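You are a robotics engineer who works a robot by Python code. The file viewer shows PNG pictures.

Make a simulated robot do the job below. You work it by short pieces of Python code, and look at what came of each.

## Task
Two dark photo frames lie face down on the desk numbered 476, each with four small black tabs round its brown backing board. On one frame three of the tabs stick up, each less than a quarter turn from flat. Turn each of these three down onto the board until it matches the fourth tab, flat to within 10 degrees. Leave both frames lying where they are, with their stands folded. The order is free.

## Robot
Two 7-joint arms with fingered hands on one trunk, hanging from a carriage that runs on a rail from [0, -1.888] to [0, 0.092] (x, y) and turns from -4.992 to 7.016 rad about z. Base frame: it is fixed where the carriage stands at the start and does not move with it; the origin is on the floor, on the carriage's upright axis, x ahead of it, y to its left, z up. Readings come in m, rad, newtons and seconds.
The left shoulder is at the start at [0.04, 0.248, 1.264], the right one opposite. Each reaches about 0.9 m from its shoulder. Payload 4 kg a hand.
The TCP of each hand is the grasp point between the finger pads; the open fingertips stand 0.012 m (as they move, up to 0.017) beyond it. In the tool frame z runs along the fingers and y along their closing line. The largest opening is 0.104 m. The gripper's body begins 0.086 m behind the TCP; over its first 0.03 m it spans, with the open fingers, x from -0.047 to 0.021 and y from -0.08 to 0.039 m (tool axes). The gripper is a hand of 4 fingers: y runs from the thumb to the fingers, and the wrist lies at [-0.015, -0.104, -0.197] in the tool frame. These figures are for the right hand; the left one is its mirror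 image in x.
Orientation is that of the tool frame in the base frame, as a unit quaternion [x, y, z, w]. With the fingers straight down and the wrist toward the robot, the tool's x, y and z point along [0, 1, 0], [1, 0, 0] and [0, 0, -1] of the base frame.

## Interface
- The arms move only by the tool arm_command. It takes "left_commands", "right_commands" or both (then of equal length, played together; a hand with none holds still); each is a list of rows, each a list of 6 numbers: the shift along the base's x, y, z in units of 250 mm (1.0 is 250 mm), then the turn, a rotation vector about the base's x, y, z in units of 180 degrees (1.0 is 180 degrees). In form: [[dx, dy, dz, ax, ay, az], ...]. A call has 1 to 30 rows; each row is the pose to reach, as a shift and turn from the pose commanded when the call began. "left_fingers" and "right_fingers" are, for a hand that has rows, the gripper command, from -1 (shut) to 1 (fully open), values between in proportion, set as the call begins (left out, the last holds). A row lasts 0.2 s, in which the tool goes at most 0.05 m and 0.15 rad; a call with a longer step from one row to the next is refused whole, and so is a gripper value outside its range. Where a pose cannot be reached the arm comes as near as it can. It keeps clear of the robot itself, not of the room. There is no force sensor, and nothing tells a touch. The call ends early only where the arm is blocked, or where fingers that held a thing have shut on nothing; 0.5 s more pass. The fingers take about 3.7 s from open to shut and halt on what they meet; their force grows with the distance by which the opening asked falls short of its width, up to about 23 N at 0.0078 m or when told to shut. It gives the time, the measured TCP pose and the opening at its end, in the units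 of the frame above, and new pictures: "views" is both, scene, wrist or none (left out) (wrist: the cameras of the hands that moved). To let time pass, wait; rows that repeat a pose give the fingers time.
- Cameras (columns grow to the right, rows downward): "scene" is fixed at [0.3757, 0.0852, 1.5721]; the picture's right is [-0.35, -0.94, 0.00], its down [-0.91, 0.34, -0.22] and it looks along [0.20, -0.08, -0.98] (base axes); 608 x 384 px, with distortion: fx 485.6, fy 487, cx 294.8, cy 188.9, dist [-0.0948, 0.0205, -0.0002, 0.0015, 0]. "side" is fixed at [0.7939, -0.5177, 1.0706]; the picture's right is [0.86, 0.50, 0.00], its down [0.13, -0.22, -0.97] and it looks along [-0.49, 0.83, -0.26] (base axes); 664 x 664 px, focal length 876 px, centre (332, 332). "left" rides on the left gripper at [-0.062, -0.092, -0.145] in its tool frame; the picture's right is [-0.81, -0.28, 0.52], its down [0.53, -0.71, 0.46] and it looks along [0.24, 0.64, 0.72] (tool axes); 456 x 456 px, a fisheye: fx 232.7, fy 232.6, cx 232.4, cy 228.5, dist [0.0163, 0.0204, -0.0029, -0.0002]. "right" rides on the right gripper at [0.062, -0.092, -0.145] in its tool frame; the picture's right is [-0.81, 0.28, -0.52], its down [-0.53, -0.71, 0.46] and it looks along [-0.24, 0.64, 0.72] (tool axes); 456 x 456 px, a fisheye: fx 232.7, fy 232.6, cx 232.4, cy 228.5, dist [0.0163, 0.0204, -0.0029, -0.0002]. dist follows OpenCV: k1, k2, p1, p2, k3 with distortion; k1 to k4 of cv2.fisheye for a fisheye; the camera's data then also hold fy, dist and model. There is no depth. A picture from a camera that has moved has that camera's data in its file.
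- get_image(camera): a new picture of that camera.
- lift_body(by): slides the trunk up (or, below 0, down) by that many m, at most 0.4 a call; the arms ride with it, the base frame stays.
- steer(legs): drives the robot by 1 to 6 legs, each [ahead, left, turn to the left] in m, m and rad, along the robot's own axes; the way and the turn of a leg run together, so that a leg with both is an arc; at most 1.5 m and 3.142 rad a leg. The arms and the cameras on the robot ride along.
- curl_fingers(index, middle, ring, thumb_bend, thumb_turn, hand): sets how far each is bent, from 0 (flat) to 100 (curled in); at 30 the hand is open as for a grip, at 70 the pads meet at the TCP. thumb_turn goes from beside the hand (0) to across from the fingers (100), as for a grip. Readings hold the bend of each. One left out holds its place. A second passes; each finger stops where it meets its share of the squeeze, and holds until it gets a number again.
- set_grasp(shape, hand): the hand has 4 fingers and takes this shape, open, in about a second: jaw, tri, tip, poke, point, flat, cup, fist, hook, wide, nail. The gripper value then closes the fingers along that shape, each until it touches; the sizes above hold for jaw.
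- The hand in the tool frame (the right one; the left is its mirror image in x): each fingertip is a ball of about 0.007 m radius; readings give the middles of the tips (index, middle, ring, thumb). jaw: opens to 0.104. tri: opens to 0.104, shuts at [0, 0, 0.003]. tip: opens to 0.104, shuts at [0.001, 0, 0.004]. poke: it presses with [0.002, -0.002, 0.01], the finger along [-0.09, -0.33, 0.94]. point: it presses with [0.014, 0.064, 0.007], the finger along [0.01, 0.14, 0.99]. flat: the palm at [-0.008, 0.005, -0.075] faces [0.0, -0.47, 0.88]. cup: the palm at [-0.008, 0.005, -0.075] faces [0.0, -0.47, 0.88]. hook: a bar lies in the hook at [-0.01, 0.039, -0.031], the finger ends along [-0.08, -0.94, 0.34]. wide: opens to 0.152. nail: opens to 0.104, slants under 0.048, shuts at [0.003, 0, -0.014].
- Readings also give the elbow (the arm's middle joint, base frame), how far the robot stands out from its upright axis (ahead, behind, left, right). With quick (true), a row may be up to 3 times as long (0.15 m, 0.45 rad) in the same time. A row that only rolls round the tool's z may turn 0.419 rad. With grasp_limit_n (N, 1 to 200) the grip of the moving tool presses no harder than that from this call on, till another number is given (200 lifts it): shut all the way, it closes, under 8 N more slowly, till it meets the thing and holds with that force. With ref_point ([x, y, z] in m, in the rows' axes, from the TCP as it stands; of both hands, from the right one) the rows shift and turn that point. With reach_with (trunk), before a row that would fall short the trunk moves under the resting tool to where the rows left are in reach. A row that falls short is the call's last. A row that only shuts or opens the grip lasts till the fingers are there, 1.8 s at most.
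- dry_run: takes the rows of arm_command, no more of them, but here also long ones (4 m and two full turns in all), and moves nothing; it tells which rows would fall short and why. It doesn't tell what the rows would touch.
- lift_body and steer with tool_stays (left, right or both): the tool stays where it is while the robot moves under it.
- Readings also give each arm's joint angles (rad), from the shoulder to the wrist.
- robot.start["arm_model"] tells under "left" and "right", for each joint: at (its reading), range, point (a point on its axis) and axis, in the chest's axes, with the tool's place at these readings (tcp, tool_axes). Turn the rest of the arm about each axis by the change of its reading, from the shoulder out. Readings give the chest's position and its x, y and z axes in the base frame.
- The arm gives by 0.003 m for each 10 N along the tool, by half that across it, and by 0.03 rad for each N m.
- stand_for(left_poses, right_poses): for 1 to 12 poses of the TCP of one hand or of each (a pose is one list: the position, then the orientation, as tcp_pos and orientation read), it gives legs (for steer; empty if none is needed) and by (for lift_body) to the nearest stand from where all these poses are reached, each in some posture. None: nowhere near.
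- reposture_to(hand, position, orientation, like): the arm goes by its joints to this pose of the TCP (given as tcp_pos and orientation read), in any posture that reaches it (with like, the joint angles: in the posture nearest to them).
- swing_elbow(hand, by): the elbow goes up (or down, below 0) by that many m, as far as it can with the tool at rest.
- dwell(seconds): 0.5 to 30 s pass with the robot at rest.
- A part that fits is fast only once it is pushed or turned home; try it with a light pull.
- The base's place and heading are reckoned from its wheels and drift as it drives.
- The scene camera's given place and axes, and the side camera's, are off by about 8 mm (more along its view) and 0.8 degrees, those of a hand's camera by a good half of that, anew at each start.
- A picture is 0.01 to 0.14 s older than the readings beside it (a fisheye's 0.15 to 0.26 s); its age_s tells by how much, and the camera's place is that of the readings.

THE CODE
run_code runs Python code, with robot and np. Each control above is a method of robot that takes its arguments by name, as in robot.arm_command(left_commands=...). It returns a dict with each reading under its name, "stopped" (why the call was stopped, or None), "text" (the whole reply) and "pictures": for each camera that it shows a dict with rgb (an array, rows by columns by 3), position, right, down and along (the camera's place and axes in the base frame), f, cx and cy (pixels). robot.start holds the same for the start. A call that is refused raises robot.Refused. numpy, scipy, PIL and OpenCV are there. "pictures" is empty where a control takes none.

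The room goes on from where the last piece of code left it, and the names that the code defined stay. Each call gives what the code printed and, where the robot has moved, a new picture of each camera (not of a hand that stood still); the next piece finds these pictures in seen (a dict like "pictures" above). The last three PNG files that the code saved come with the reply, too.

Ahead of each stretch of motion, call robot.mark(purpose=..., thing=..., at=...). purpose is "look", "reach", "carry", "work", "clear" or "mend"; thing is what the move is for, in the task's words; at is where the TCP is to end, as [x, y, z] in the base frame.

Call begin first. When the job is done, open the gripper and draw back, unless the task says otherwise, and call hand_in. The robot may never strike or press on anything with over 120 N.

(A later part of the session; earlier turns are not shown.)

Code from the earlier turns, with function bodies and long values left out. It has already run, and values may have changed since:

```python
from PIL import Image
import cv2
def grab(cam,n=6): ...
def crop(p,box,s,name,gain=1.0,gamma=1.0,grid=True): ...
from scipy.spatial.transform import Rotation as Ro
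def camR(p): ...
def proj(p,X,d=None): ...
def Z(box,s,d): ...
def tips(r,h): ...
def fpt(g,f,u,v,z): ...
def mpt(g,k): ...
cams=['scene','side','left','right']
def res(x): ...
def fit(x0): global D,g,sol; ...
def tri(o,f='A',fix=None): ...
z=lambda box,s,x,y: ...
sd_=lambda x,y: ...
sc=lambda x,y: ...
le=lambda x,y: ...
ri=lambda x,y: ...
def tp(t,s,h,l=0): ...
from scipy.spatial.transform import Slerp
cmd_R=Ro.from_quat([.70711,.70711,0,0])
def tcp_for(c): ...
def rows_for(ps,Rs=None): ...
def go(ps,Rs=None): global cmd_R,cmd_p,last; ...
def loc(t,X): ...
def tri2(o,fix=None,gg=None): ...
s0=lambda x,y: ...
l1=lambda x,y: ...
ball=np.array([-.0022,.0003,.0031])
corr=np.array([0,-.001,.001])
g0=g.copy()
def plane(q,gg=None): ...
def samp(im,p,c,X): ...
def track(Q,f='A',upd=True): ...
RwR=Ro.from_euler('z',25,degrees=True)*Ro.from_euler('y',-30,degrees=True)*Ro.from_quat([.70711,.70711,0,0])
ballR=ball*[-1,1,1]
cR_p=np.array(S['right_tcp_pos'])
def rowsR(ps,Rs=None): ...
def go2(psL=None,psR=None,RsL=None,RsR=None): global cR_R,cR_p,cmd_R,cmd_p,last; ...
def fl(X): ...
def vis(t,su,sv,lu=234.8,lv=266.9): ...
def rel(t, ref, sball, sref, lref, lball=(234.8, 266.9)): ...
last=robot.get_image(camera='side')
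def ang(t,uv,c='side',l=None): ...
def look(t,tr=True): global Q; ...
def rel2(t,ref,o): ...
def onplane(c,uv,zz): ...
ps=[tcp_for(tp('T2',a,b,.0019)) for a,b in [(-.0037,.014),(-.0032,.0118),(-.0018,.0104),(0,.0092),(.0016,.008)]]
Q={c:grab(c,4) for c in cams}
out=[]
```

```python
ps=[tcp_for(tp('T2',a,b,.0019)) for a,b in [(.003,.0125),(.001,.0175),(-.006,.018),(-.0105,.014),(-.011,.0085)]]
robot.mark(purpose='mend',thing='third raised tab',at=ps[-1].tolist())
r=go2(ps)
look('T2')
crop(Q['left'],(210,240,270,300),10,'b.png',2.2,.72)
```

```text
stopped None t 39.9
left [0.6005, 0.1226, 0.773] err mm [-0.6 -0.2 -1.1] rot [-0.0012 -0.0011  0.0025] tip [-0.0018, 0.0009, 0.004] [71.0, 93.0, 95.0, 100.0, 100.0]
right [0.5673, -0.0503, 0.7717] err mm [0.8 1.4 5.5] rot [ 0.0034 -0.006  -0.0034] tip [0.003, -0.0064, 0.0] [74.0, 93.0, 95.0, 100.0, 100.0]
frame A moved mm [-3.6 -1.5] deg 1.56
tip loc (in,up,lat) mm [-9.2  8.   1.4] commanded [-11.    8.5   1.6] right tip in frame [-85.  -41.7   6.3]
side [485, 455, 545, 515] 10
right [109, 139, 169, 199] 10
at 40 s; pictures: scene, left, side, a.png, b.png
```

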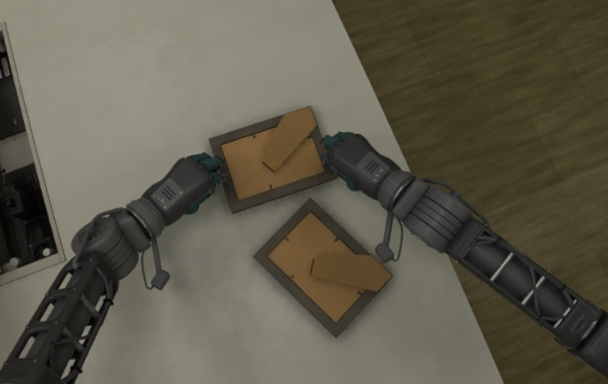

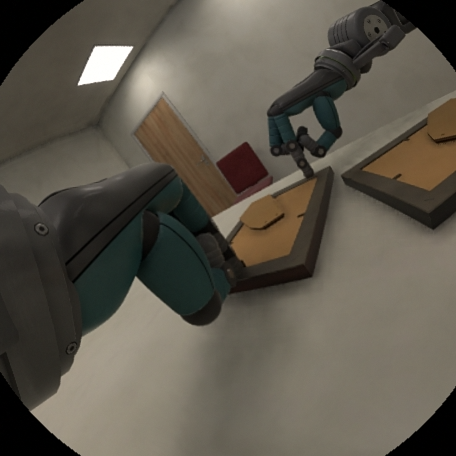

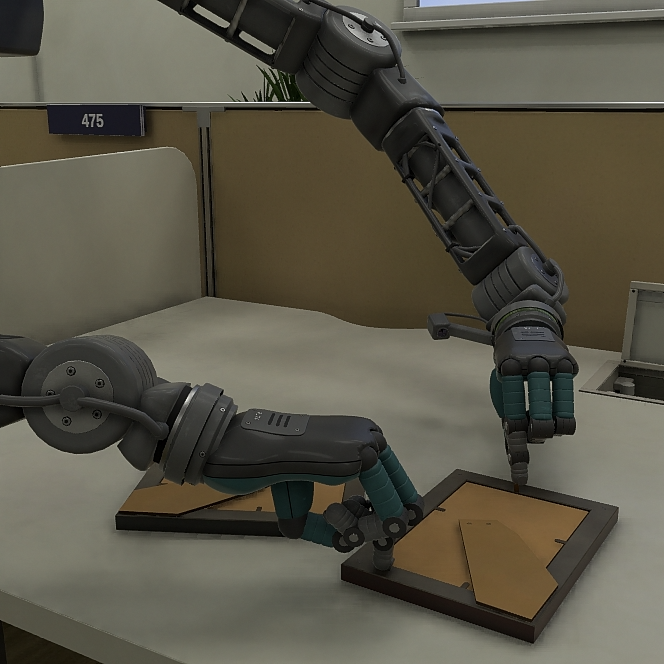

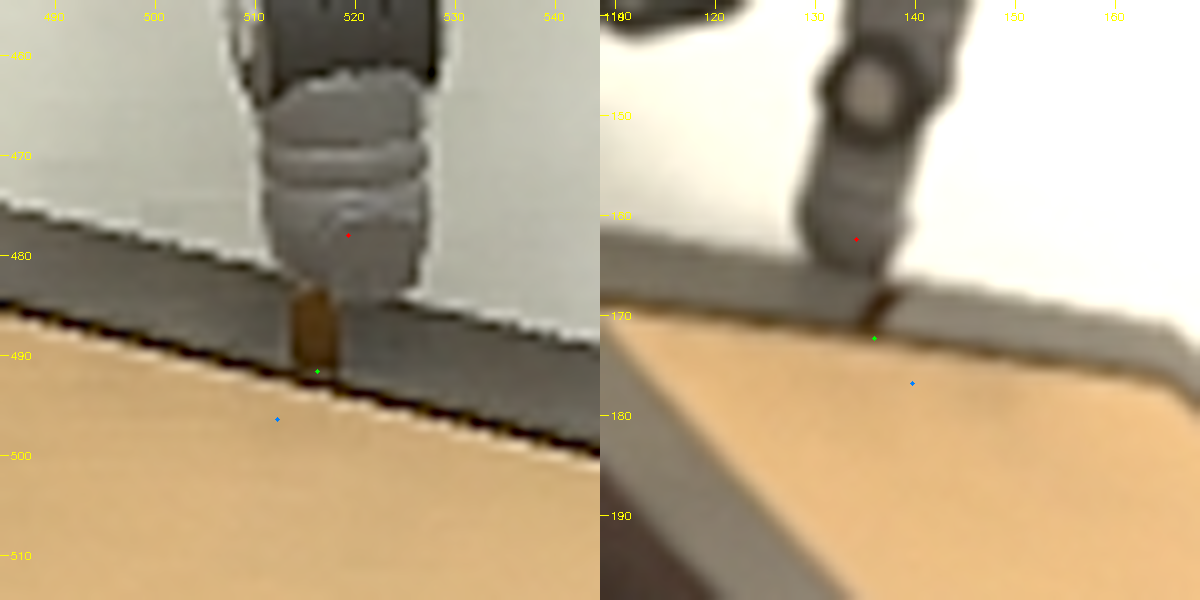

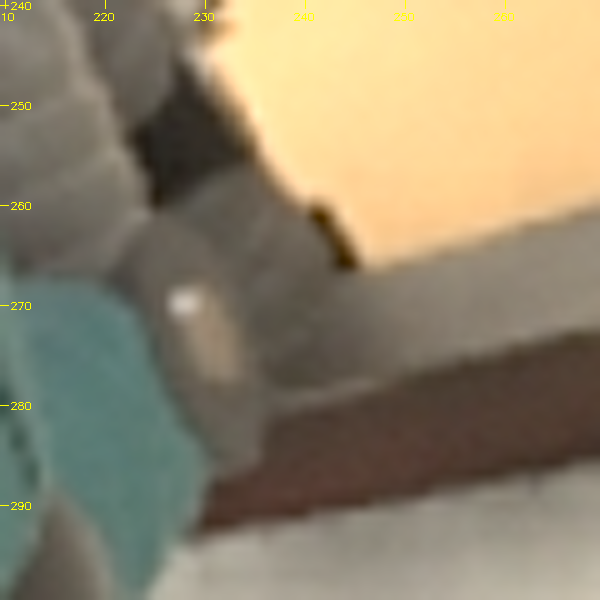

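```python
rel2('T2',(.0008,.0075,0),{'side':((346,215),(314,286)),'right':((252,220),(290,290)),'left':((250,272),(312,208))})
ps=[tcp_for(tp('T2',a,b,.0019)) for a,b in [(-.008,.008),(-.0055,.0077),(-.003,.0074),(-.0005,.007),(.0015,.0065)]]
robot.mark(purpose='work',thing='third raised tab',at=ps[-1].tolist())
r=go2(ps)
look('T2')
crop(Q['left'],(210,240,270,300),10,'b.png',2.2,.72)
```

```text
ball [-9.5  9.8  0.9] [ 0.5 -0.4 -0.6  0.6  0.1 -0.4] commanded [-11.    8.5   1.6]
stopped None t 41.4
left [0.6017, 0.1126, 0.7718] err mm [ 1.4  2.4 -0.3] rot [ 0.0052 -0.001   0.0049] tip [-0.0024, -0.0037, 0.0021] [72.0, 93.0, 95.0, 100.0, 100.0]
right [0.5686, -0.0515, 0.773] err mm [2.1 0.2 6.8] rot [ 0.0007 -0.0066 -0.0042] tip [0.0037, -0.0072, -0.0006] [74.0, 93.0, 95.0, 100.0, 100.0]
frame A moved mm [-4.1 -7.2] deg 1.23
tip loc (in,up,lat) mm [-9.   5.8  2.8] commanded [-4.2  6.5  2.2] right tip in frame [-80.5 -40.9   7.7]
side [483, 458, 543, 518] 10
right [111, 140, 171, 200] 10
at 42 s; pictures: scene, left, side, a.png, b.png
```

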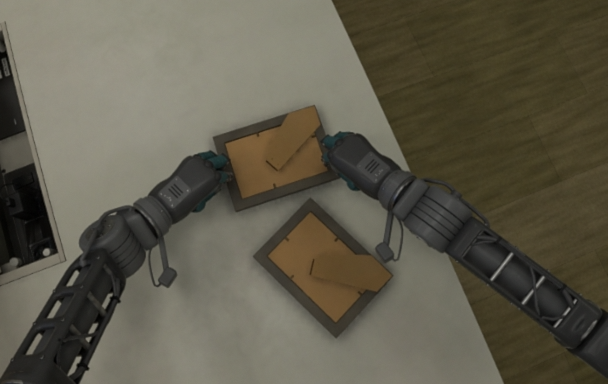

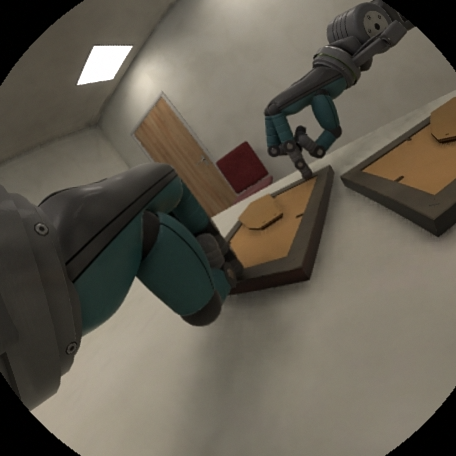

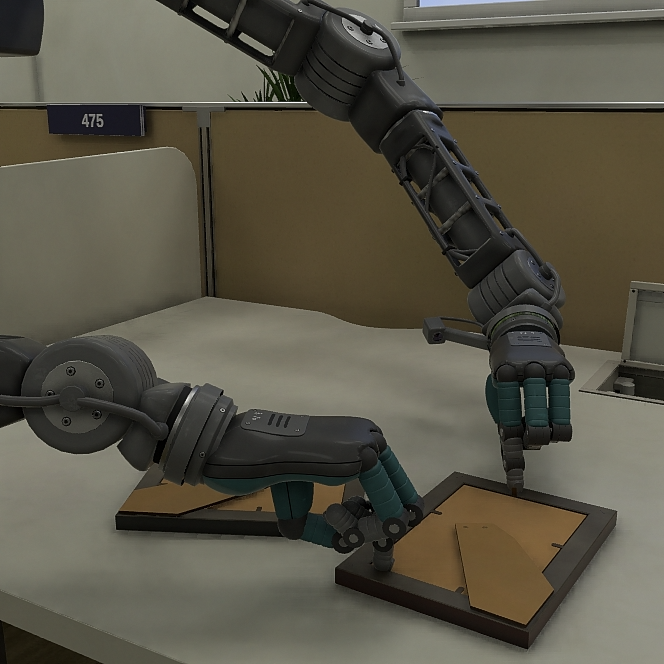

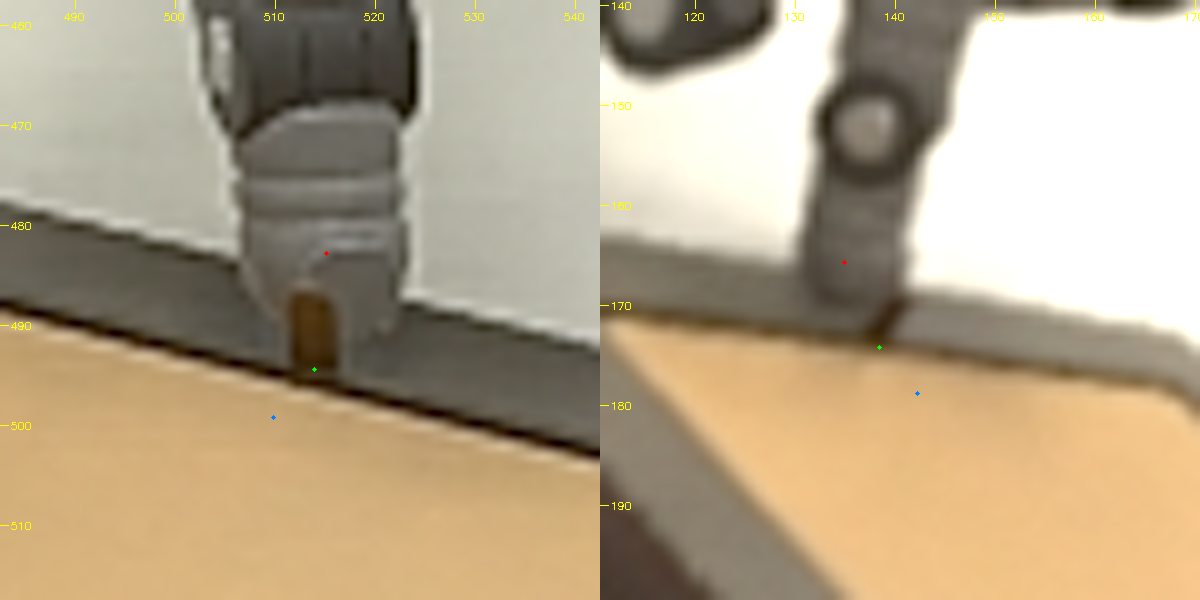

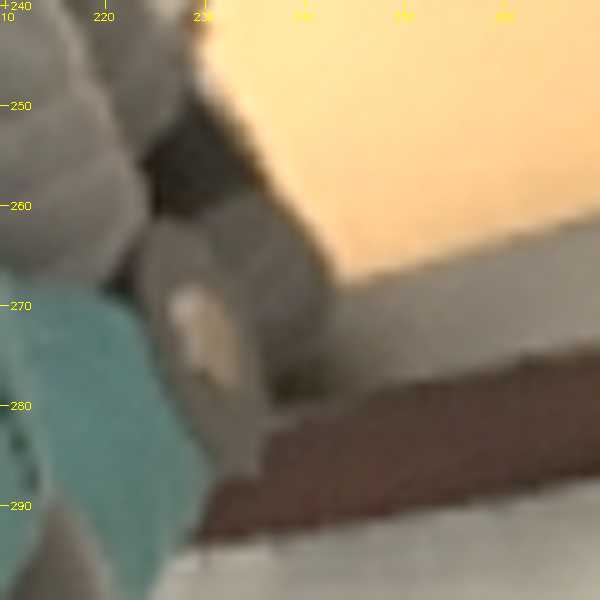

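```python
Q={c:grab(c,2) for c in cams}; track(Q)
gs=g.copy(); gs[1]=g0[1]+.001
dy=np.array([0,gs[1]-g[1],0])
psL=[tcp_for(tp('T2',a,b,.0019))+dy*k for a,b,k in [(-.008,.008,0),(-.011,.0095,.3),(-.011,.0095,.7),(-.011,.0095,1)]]
psL+= [psL[-1]]*5
L_=g[7]; oR=np.array([0,-.001,0])-RwR.apply(ballR)
psR=[cR_p+[-.002,0,.006],cR_p+[-.002,-.001,.0135]]+[fpt(g,'A',*q)+oR for q in [(-.092,-.028,.016),(-L_-.010,-.014,.013),(-L_-.012,-.009,.004),(-L_-.011,-.009,-.0035),(-L_-.006,-.009,-.004),(-L_-.001,-.009,-.004)]]+[fpt(gs,'A',-L_-.0062,-.009,-.004)+oR]
robot.mark(purpose='mend',thing='photo frame, backed at its outer edge',at=psR[-1].tolist())
r=go2(psL,psR)
look('T2')
crop(Q['side'],(330,500,490,640),5,'b.png',2.2,.72)
```

```text
frame A moved mm [-3.9 -8.2] deg 1.02
stopped None t 44.9
left [0.602, 0.1273, 0.775] err mm [ 0.6  2.  -0.1] rot [-0.0017  0.0008  0.0019] tip [-0.002, 0.0005, 0.0033] [71.0, 93.0, 95.0, 100.0, 100.0]
right [0.5914, -0.0665, 0.7624] err mm [0.2 0.1 1.7] rot [-0.0025  0.0001 -0.0031] tip [0.0022, 0.0, 0.0026] [71.0, 93.0, 95.0, 100.0, 100.0]
frame A moved mm [-2.2  2.3] deg -0.48
tip loc (in,up,lat) mm [-10.2  10.4   4.9] commanded [-9.3  9.5  5.8] right tip in frame [-102.1   -8.2   -2. ]
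side [492, 454, 552, 514] 10
right [92, 119, 152, 179] 10
at 45 s; pictures: scene, right, left, side, a.png, b.png
```

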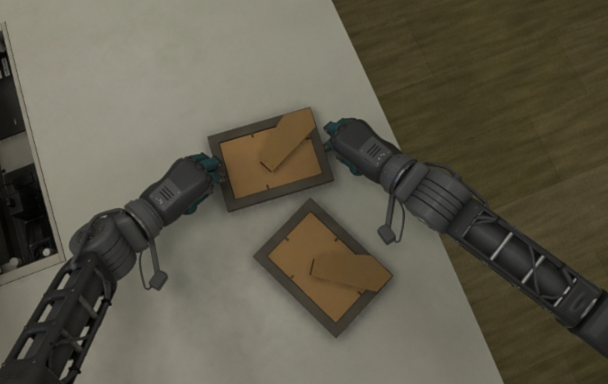

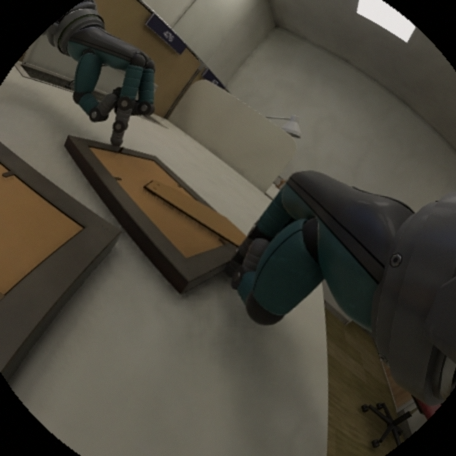

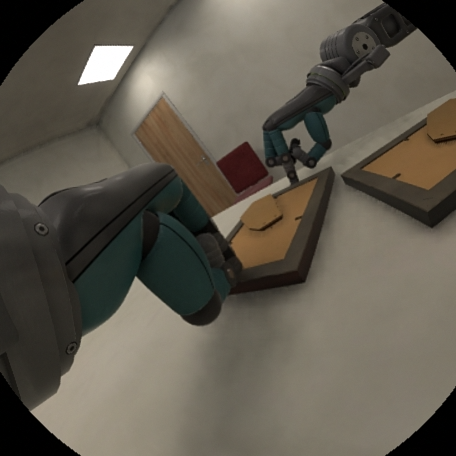

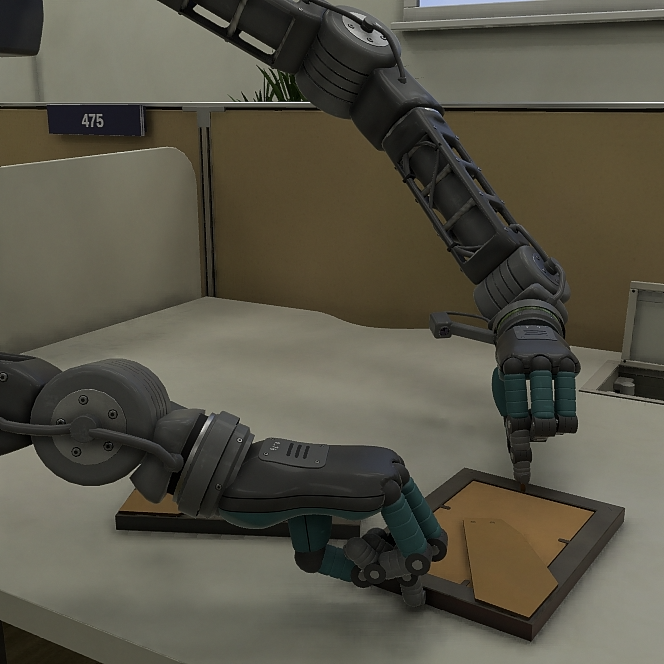

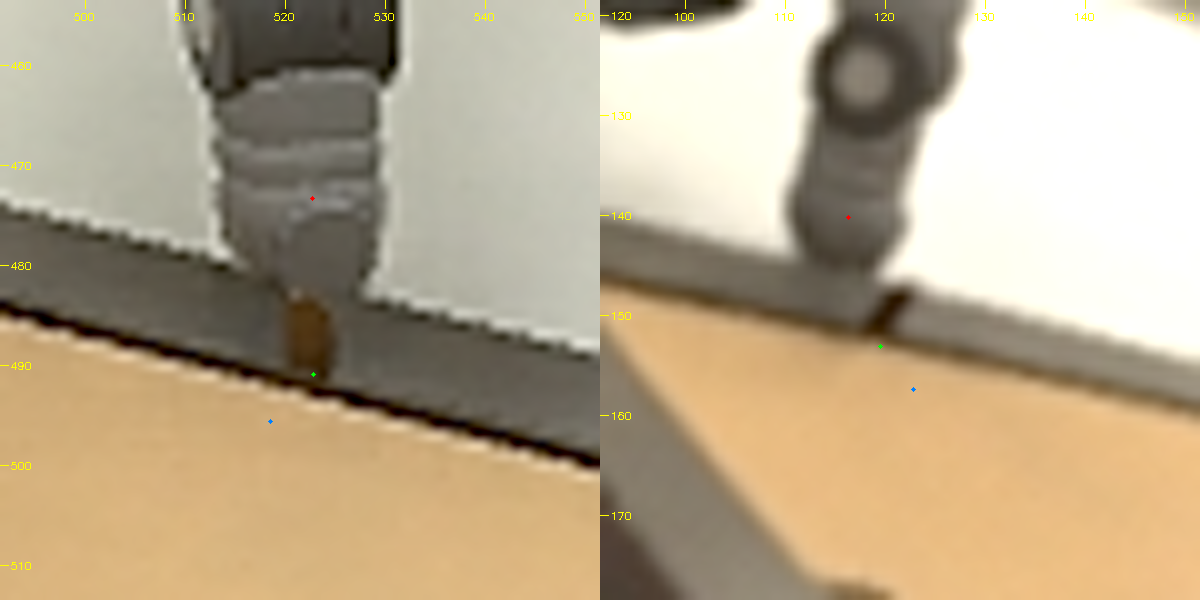

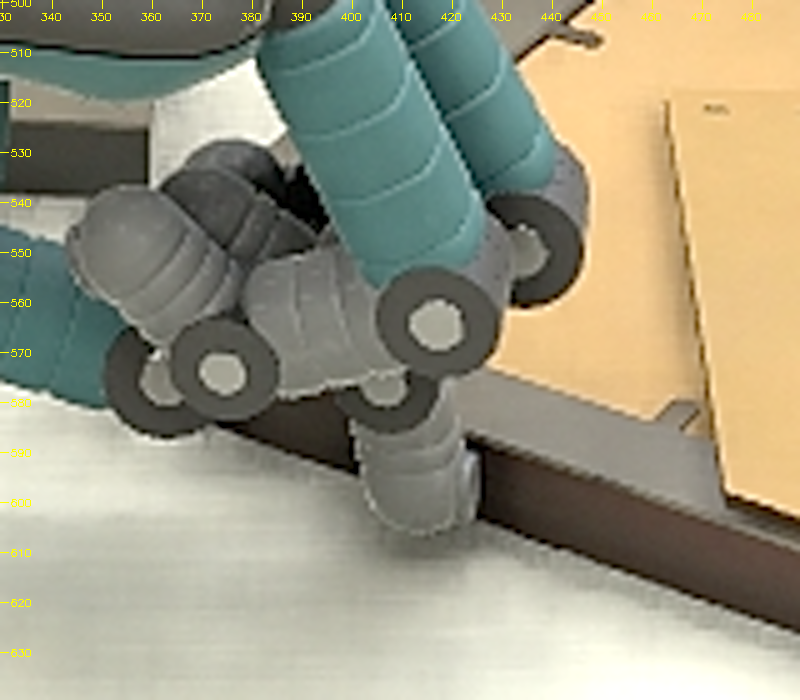

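```python
for u in(-.100,-.102): print(tri2([('side',Q['side'],z((330,500),5,415,483))],{0:u}))
rel2('T2',(.0008,.0075,0),{'side':((298,207),(308,290)),'right':((244,218),(305,288))})
```

```text
(array([-0.1   , -0.0097, -0.0055]), array([ 0., -0.,  0.]))
(array([-0.102 , -0.0086, -0.0041]), array([0., 0., 0.]))
ball [-8.7 10.1  5. ] [ 0.  -0.2 -0.   0.2] commanded [-9.3  9.5  5.8]
at 45 s; pictures: none, as the robot has not moved
```

```python
ps=[tcp_for(tp('T2',a,b,l)) for a,b,l in [(-.0095,.0098,.0028),(-.007,.010,.0021),(-.004,.010,.0021),(-.0015,.0098,.0021),(.0005,.0092,.0021),(.002,.0083,.0021)]]
robot.mark(purpose='work',thing='third raised tab',at=ps[-1].tolist())
r=go2(ps)
look('T2')
crop(Q['left'],(210,240,270,300),10,'b.png',2.2,.72)
```

```text
stopped None t 46.6
left [0.605, 0.1188, 0.774] err mm [0.8 5.  0.1] rot [0.0029 0.0005 0.0042] tip [-0.0036, -0.0036, 0.0016] [72.0, 93.0, 95.0, 100.0, 100.0]
right [0.5923, -0.0673, 0.7631] err mm [ 1.1 -0.7  2.4] rot [-0.0025  0.0001 -0.0031] tip [0.0033, -0.0024, 0.0019] [71.0, 93.0, 95.0, 100.0, 100.0]
frame A moved mm [-4.1 -0.2] deg -0.18
tip loc (in,up,lat) mm [-7.6  8.5  2.7] commanded [-0.7  8.3  0.1] right tip in frame [-100.4   -8.8   -1.9]
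side [488, 455, 548, 515] 10
right [92, 120, 152, 180] 10
at 47 s; pictures: scene, left, side, a.png, b.png
```

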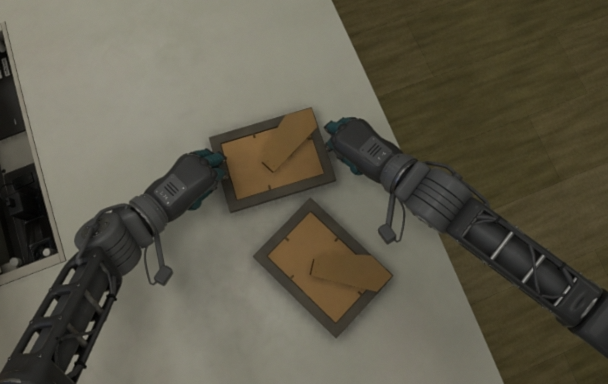

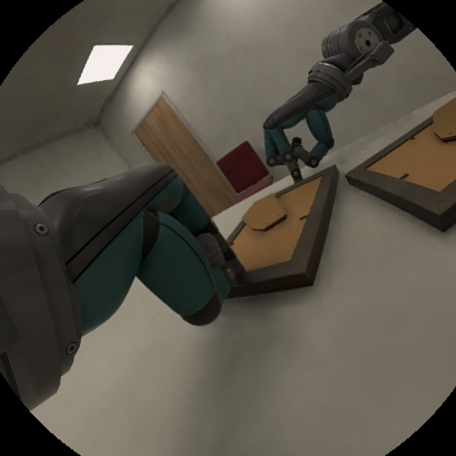

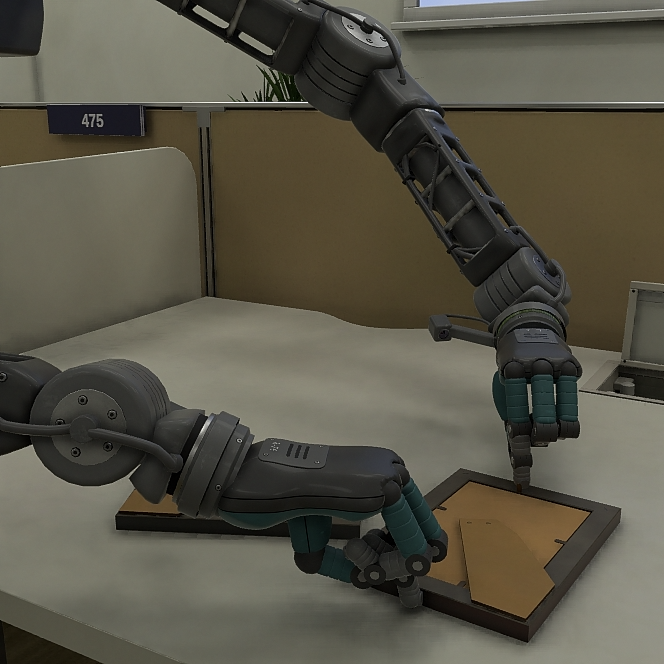

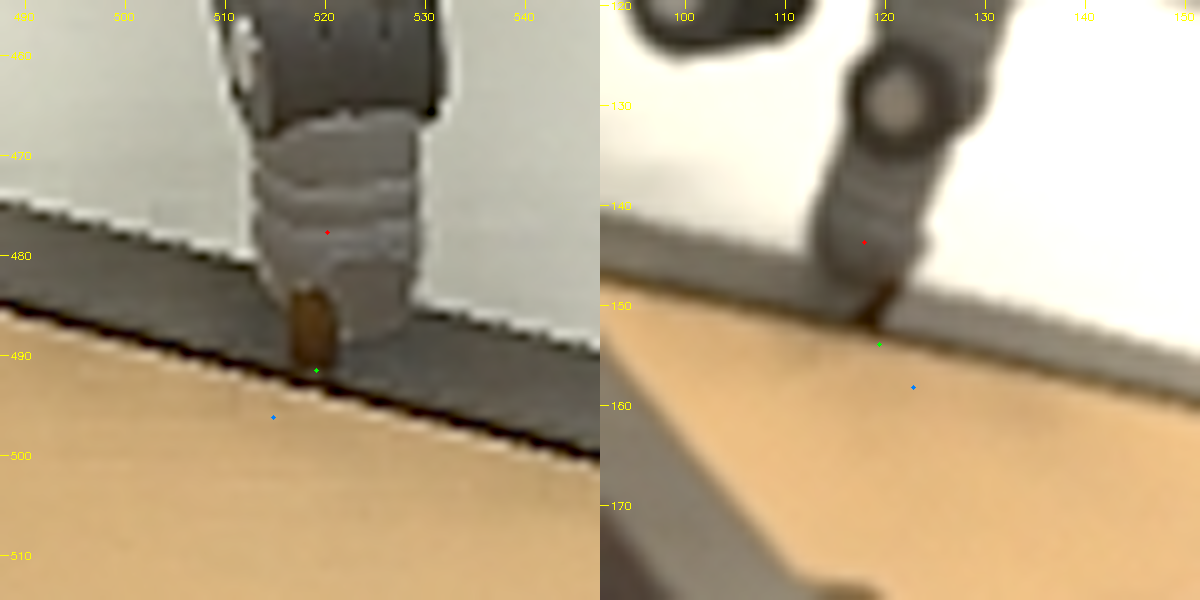

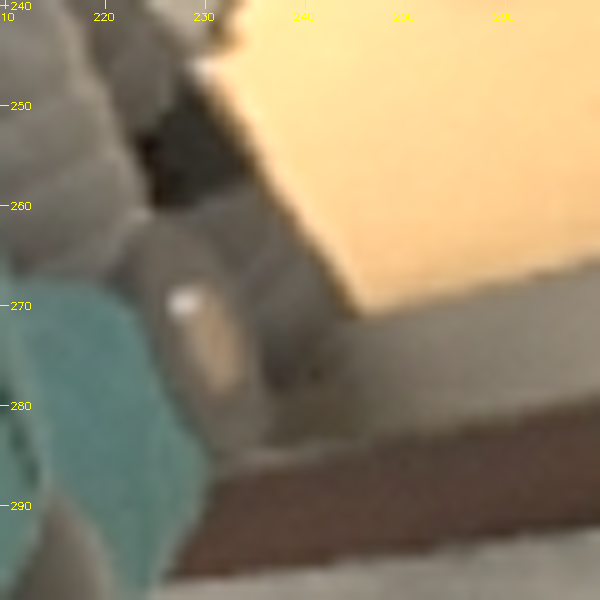

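```python
rel2('T2',(.0008,.0075,0),{'side':((336,250),(312,288)),'right':((266,240),(295,284))})
ps=[tcp_for(tp('T2',a,b,l)) for a,b,l in [(.001,.009,.0004),(.0028,.0095,.0006),(.0045,.0095,.0006)]]
robot.mark(purpose='work',thing='third raised tab',at=ps[-1].tolist())
r=go2(ps)
look('T2')
```

```text
ball [-6.   8.4  0.8] [ 0.1 -0.5 -0.1  0.7] commanded [-0.7  8.3  0.1]
stopped None t 47.7
left [0.6038, 0.1129, 0.7755] err mm [0.5 4.3 0.4] rot [0.0029 0.0005 0.0042] tip [-0.003, -0.0047, -0.0003] [74.0, 93.0, 95.0, 100.0, 100.0]
right [0.5922, -0.0689, 0.7608] err mm [ 1.  -2.3  0.1] rot [-0.0039  0.0015 -0.005 ] tip [0.0018, -0.0002, 0.0028] [71.0, 93.0, 95.0, 100.0, 100.0]
frame A moved mm [-4.4 -0.2] deg 1.97
tip loc (in,up,lat) mm [-4.1 10.9  0.7] commanded [ 4.2  9.5 -2.4] right tip in frame [-101.8   -9.5   -3.9]
side [484, 454, 544, 514] 10
right [89, 118, 149, 178] 10
at 48 s; pictures: scene, left, side, a.png
```

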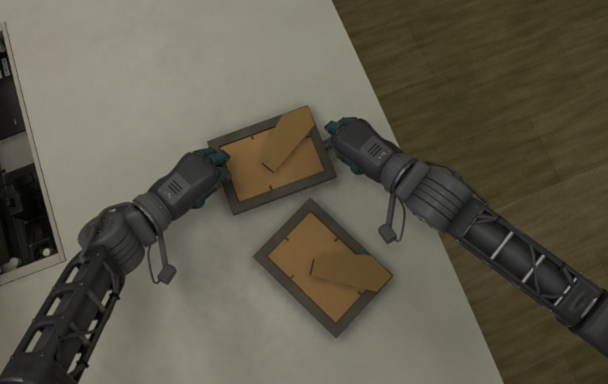

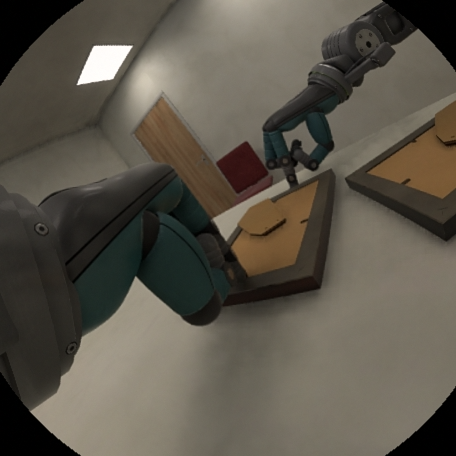

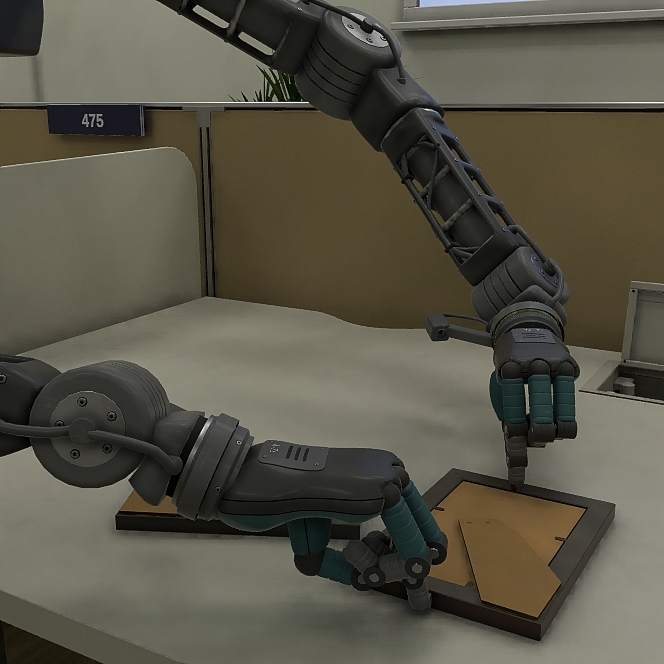

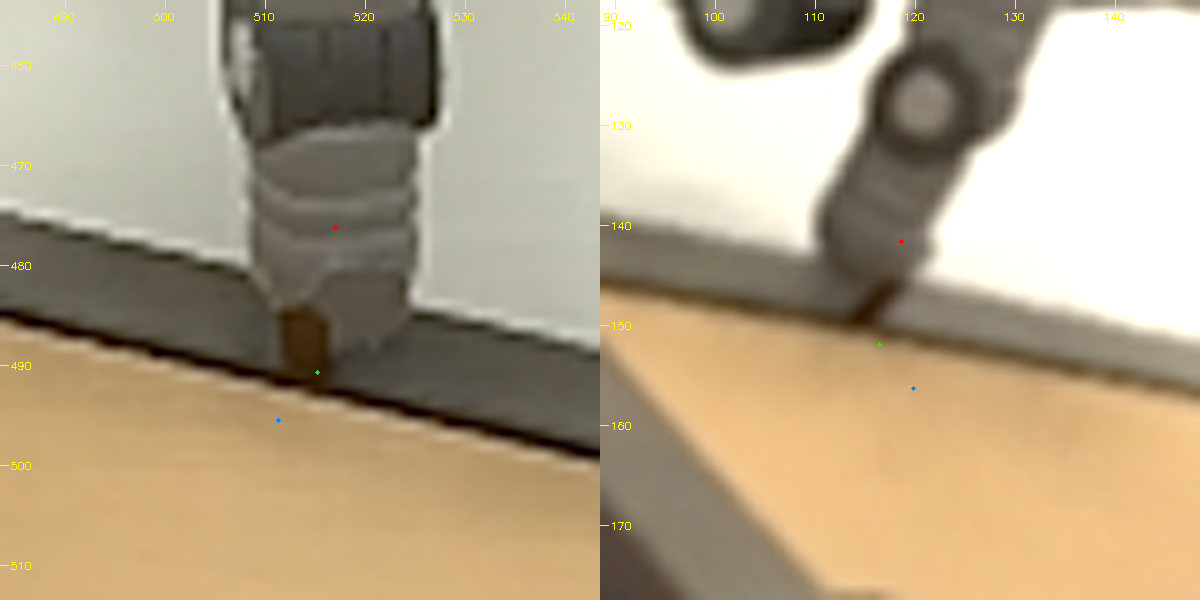

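```python
ps=[tcp_for(tp('T2',a,b,l)) for a,b,l in [(.0053,.0082,-.0006),(.0057,.0066,.0002),(.0057,.005,.0004)]]
robot.mark(purpose='work',thing='third raised tab',at=ps[-1].tolist())
r=go2(ps)
look('T2')
```

```text
stopped None t 49.4
left [0.6031, 0.111, 0.7743] err mm [2.7 3.8 3.7] rot [ 0.0028  0.0012 -0.0001] tip [-0.0039, -0.0093, -0.0017] [75.0, 93.0, 95.0, 100.0, 100.0]
right [0.593, -0.0685, 0.7601] err mm [ 1.8 -1.9 -0.6] rot [-0.0049 -0.0001 -0.0054] tip [0.0019, 0.002, 0.0027] [70.0, 93.0, 95.0, 100.0, 100.0]
frame A moved mm [-5.2  0.4] deg 3.56
tip loc (in,up,lat) mm [-5.6  8.3  1. ] commanded [ 6.1  5.  -2.4] right tip in frame [-100.8   -9.1   -3.4]
side [481, 453, 541, 513] 10
right [85, 117, 145, 177] 10
at 49 s; pictures: scene, side, a.png
```

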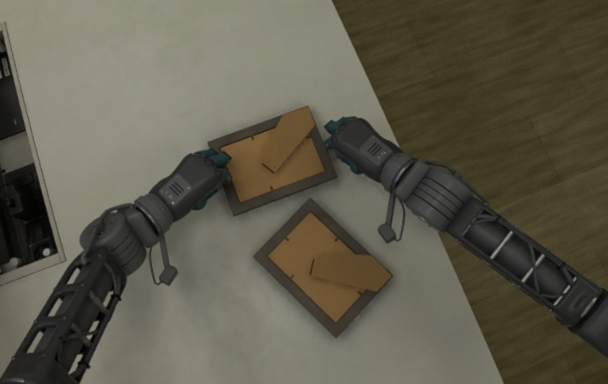

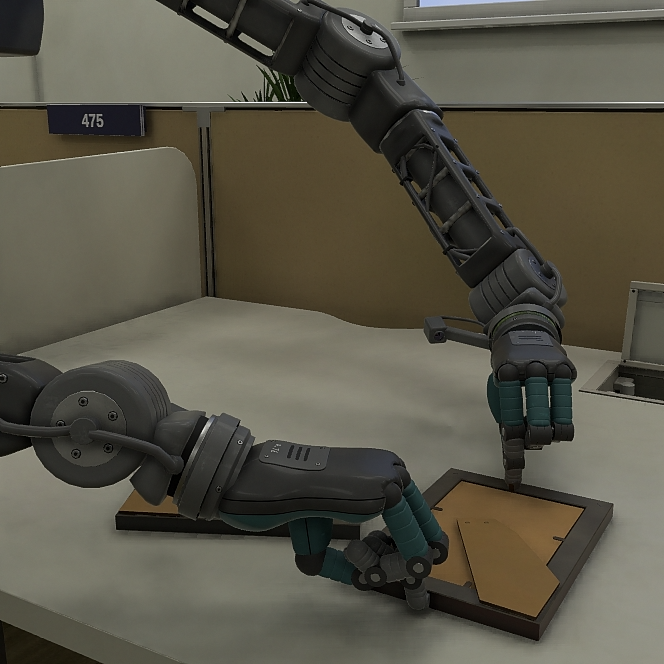

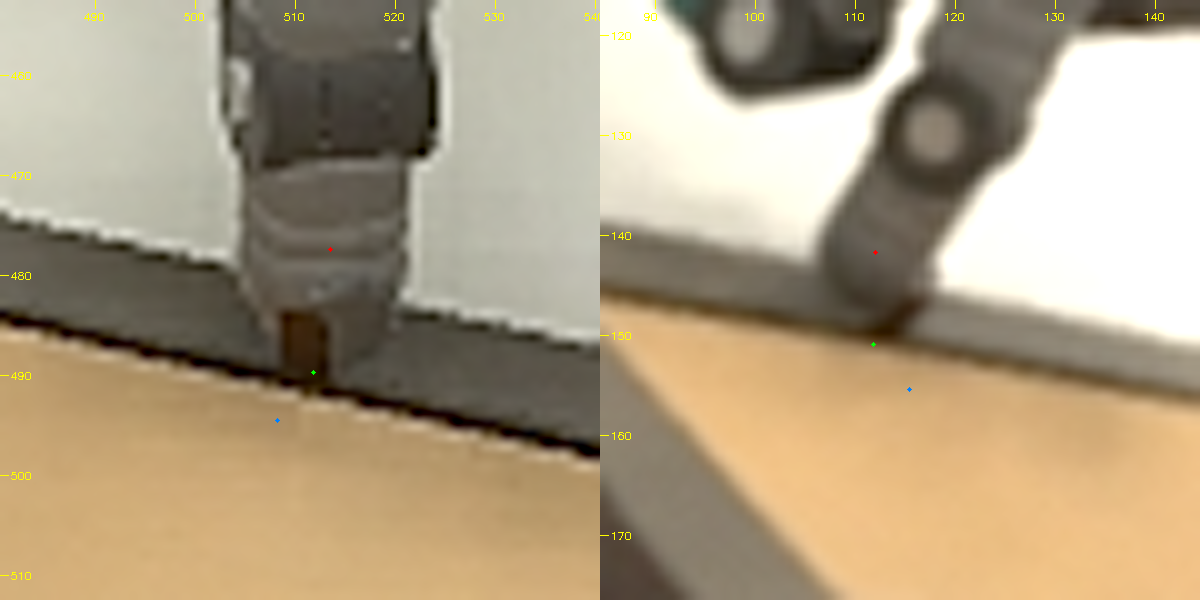

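```python
ps=[tcp_for(tp('T2',a,b,l)) for a,b,l in [(.0052,.0085,-.0008),(.004,.011,.0002),(.0005,.0135,.0008)]]
robot.mark(purpose='work',thing='third raised tab',at=ps[-1].tolist())
r=go2(ps)
look('T2')
crop(Q['left'],(210,240,270,300),10,'b.png',2.2,.72)
```

```text
stopped None t 50.5
left [0.5981, 0.1148, 0.7773] err mm [ 0.8  2.  -1.8] rot [0.0008 0.0013 0.0016] tip [-0.0019, -0.0003, 0.0031] [71.0, 93.0, 95.0, 100.0, 100.0]
right [0.5907, -0.0654, 0.7603] err mm [-0.5  1.2 -0.4] rot [-0.0015  0.0017 -0.0027] tip [0.0026, 0.0009, 0.0034] [71.0, 93.0, 95.0, 100.0, 100.0]
frame A moved mm [-2.8  3. ] deg 0.5
tip loc (in,up,lat) mm [ 2.2 12.4  6.3] commanded [ 3.8 13.5  7.1] right tip in frame [-100.6   -9.3   -4.4]
side [490, 454, 550, 514] 10
right [91, 117, 151, 177] 10
at 51 s; pictures: scene, left, side, a.png, b.png
```

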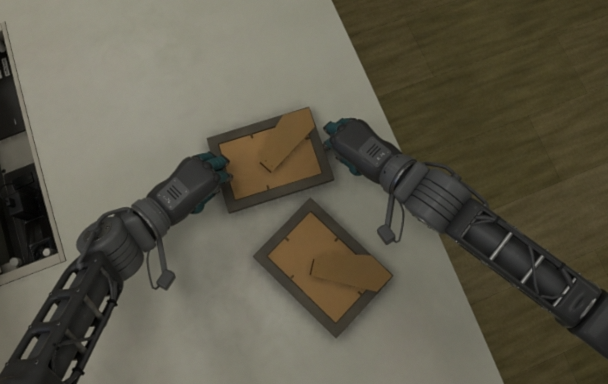

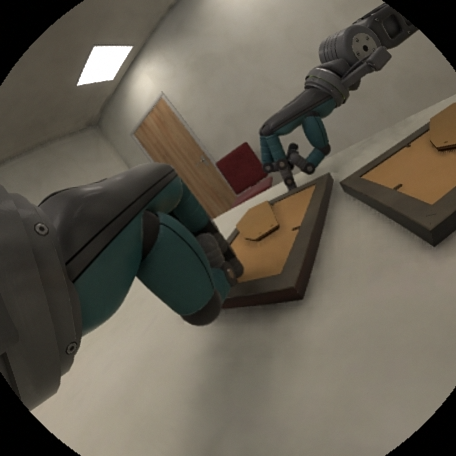

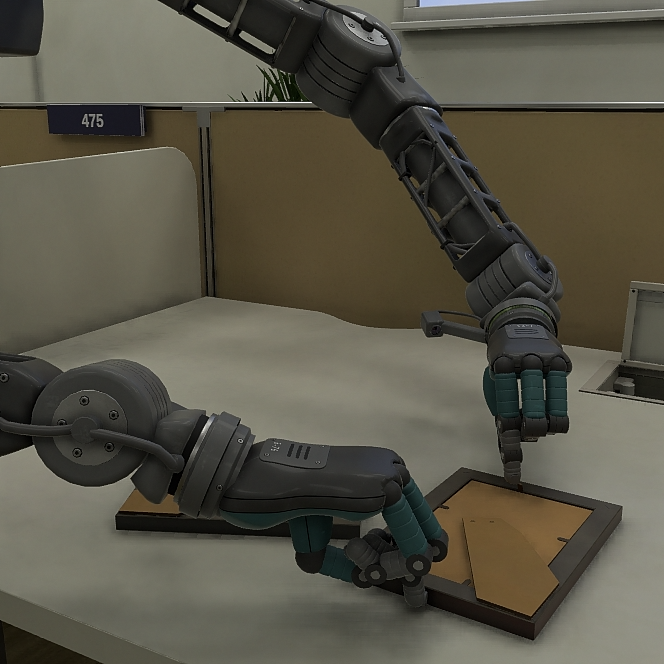

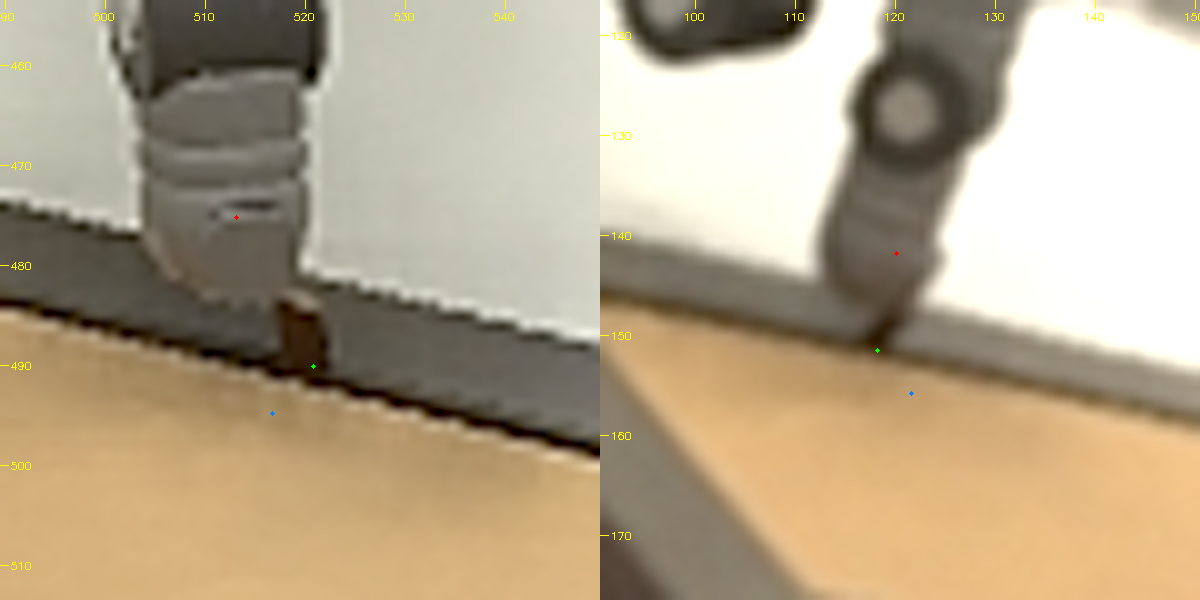

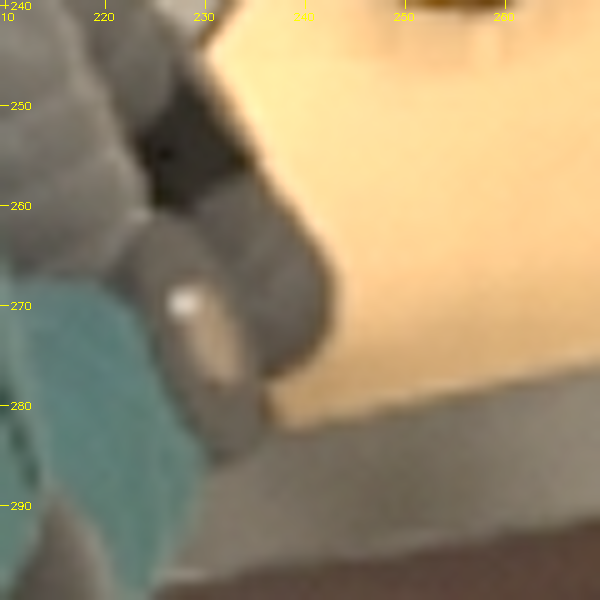

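```python
Rw=Ro.from_euler('z',-86,degrees=True)*Ro.from_euler('y',-41,degrees=True)*Ro.from_quat([.70711,.70711,0,0])
cs=[tp('T2',*q) for q in [(.003,.0165,.006),(.001,.018,.004),(-.001,.018,.0018),(-.0025,.0175,.0008),(-.003,.016,.0007)]]
sl=Slerp([0,1],Ro.concatenate([cmd_R,Rw])); Rs=[sl(a) for a in (.12,.42,.75,.96,1)]
ps=[c+corr-R.apply(ball) for c,R in zip(cs,Rs)]
print(robot.dry_run(left_commands=rows_for(ps+[tcp_for(tp('T2',.006,.002))],Rs+[Rw]))['text'])
e=tcp_for(tp('T2',.006,.004))
print('wrist',e+Rw.apply([.015,-.104,-.197]),'cam',e+Rw.apply([-.062,-.092,-.145]),last['left_joint angles'],last['left_elbow'])
```

```text
left hand would fall short: row 4, 5, 6 (row 4: the arm is stretched; short by 0.003 m and 0.07 rad; the last pose is in reach with the trunk moved by -0.15 m; with reach_with the robot looks for a place from which the rows are in reach)
left fingertips at the last pose, as now bent (base frame): [[0.603, 0.109, 0.764], [0.612, 0.144, 0.8], [0.627, 0.154, 0.803], [0.597, 0.139, 0.795]]
wrist [0.60554599 0.31820581 0.84977609] cam [0.53174506 0.26976814 0.8184039 ] [1.018, 0.6, -1.787, 1.016, 0.253, 0.632, 0.855] [0.2795, 0.4098, 1.1077]
at 51 s; pictures: scene, side
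```

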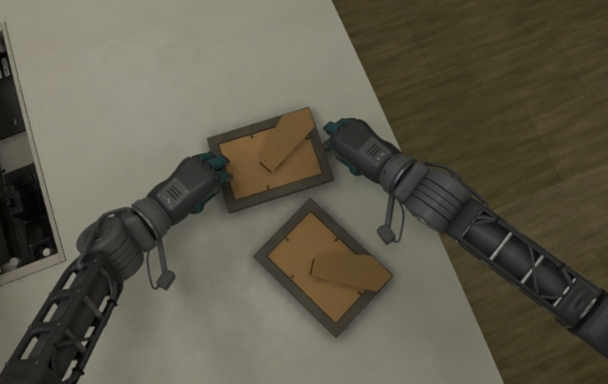

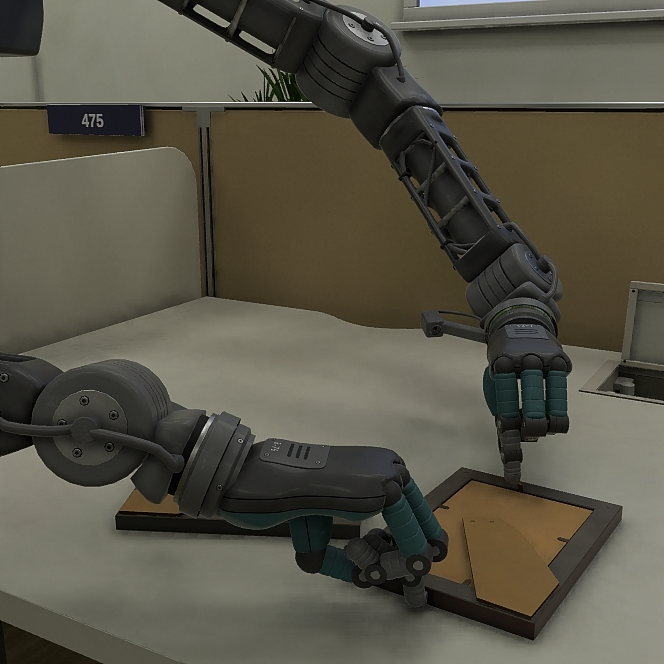

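```python
fd=np.array([.09,-.29,.953])
print(cmd_R.apply(fd))
for yaw,tilt,lean in [(-65,34,-9),(-68,32,-11),(-70,32,-10),(-66,29,-14),(-74,34,-8)]:
    R=Ro.from_euler('x',lean,degrees=True)*Ro.from_euler('z',yaw,degrees=True)*Ro.from_euler('y',-tilt,degrees=True)*Ro.from_quat([.70711,.70711,0,0])
    e=tp('T2',.006,.002)+corr-R.apply(ball); w=e+R.apply([.015,-.104,-.197])
    print(yaw,tilt,lean,'finger',R.apply(fd).round(2),'wrist',w.round(3),np.linalg.norm(w-[.04,.248,1.264]).round(3),'cam',(e+R.apply([-.062,-.092,-.145])).round(3),robot.dry_run(left_commands=rows_for([e],[R]))['text'].split('\n')[0])
```

```text
[ 0.20517929 -0.22705027 -0.95223875]
-65 34 -9 finger [ 0.21 -0.37 -0.9 ] wrist [0.535 0.309 0.842] 0.653 cam [0.482 0.236 0.817] every row is in reach
-68 32 -11 finger [ 0.18 -0.39 -0.9 ] wrist [0.546 0.313 0.842] 0.662 cam [0.489 0.243 0.817] every row is in reach
-70 32 -10 finger [ 0.17 -0.38 -0.91] wrist [0.553 0.313 0.845] 0.665 cam [0.493 0.246 0.819] every row is in reach
-66 29 -14 finger [ 0.17 -0.38 -0.91] wrist [0.542 0.311 0.843] 0.659 cam [0.486 0.24  0.82 ] every row is in reach
-74 34 -8 finger [ 0.17 -0.39 -0.91] wrist [0.565 0.316 0.845] 0.675 cam [0.502 0.253 0.817] every row is in reach
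at 51 s; pictures: scene, side
```

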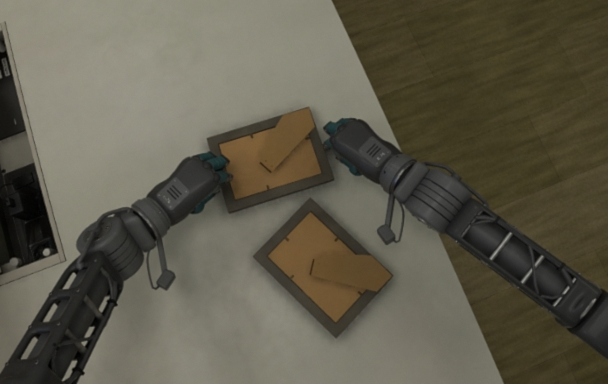

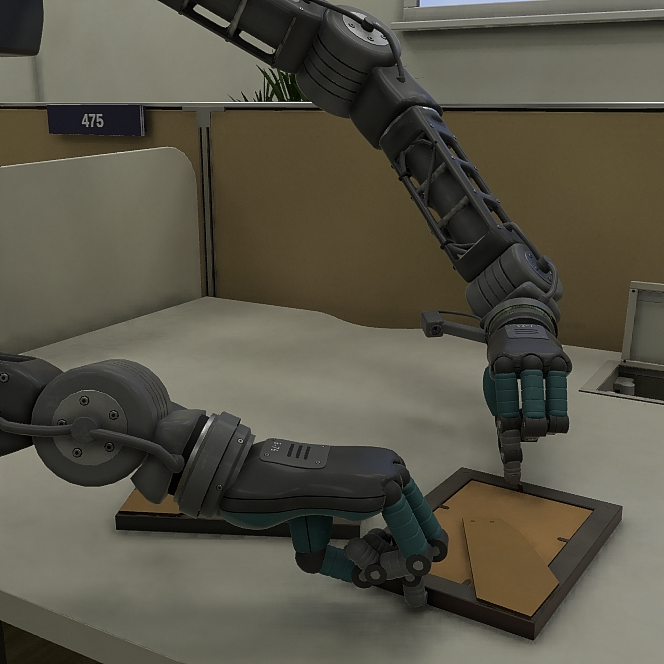

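```python
Rw=Ro.from_euler('x',-10,degrees=True)*Ro.from_euler('z',-70,degrees=True)*Ro.from_euler('y',-32,degrees=True)*Ro.from_quat([.70711,.70711,0,0])
cs=[tp('T2',*q) for q in [(.0028,.0165,.0065),(-.0003,.0178,.004),(-.003,.0168,.0018),(-.0037,.0145,.0015)]]
sl=Slerp([0,1],Ro.concatenate([cmd_R,Rw])); Rs=[sl(a) for a in (.2,.6,.92,1)]
ps=[c+corr-R.apply(ball) for c,R in zip(cs,Rs)]
robot.mark(purpose='reach',thing='third raised tab',at=ps[-1].tolist())
r=go2(ps,None,Rs)
look('T2')
crop(Q['left'],(210,240,270,300),10,'b.png',2.2,.72)
```

```text
stopped None t 51.7
left [0.6034, 0.1203, 0.779] err mm [-0.1  0.1 -0.7] rot [ 0.0024 -0.0016 -0.0004] tip [-0.0028, 0.0006, 0.0029] [71.0, 93.0, 95.0, 100.0, 100.0]
right [0.5909, -0.0656, 0.7604] err mm [-0.3  1.  -0.3] rot [-0.0025  0.0001 -0.0031] tip [0.0026, 0.0009, 0.0034] [71.0, 93.0, 95.0, 100.0, 100.0]
frame A moved mm [-2.8  3.1] deg 0.57
tip loc (in,up,lat) mm [-2.4 15.2  2. ] commanded [-3.7 14.5  1.4] right tip in frame [-100.8   -9.2   -4.3]
side [490, 454, 550, 514] 10
right [91, 117, 151, 177] 10
at 52 s; pictures: scene, left, side, a.png, b.png
```

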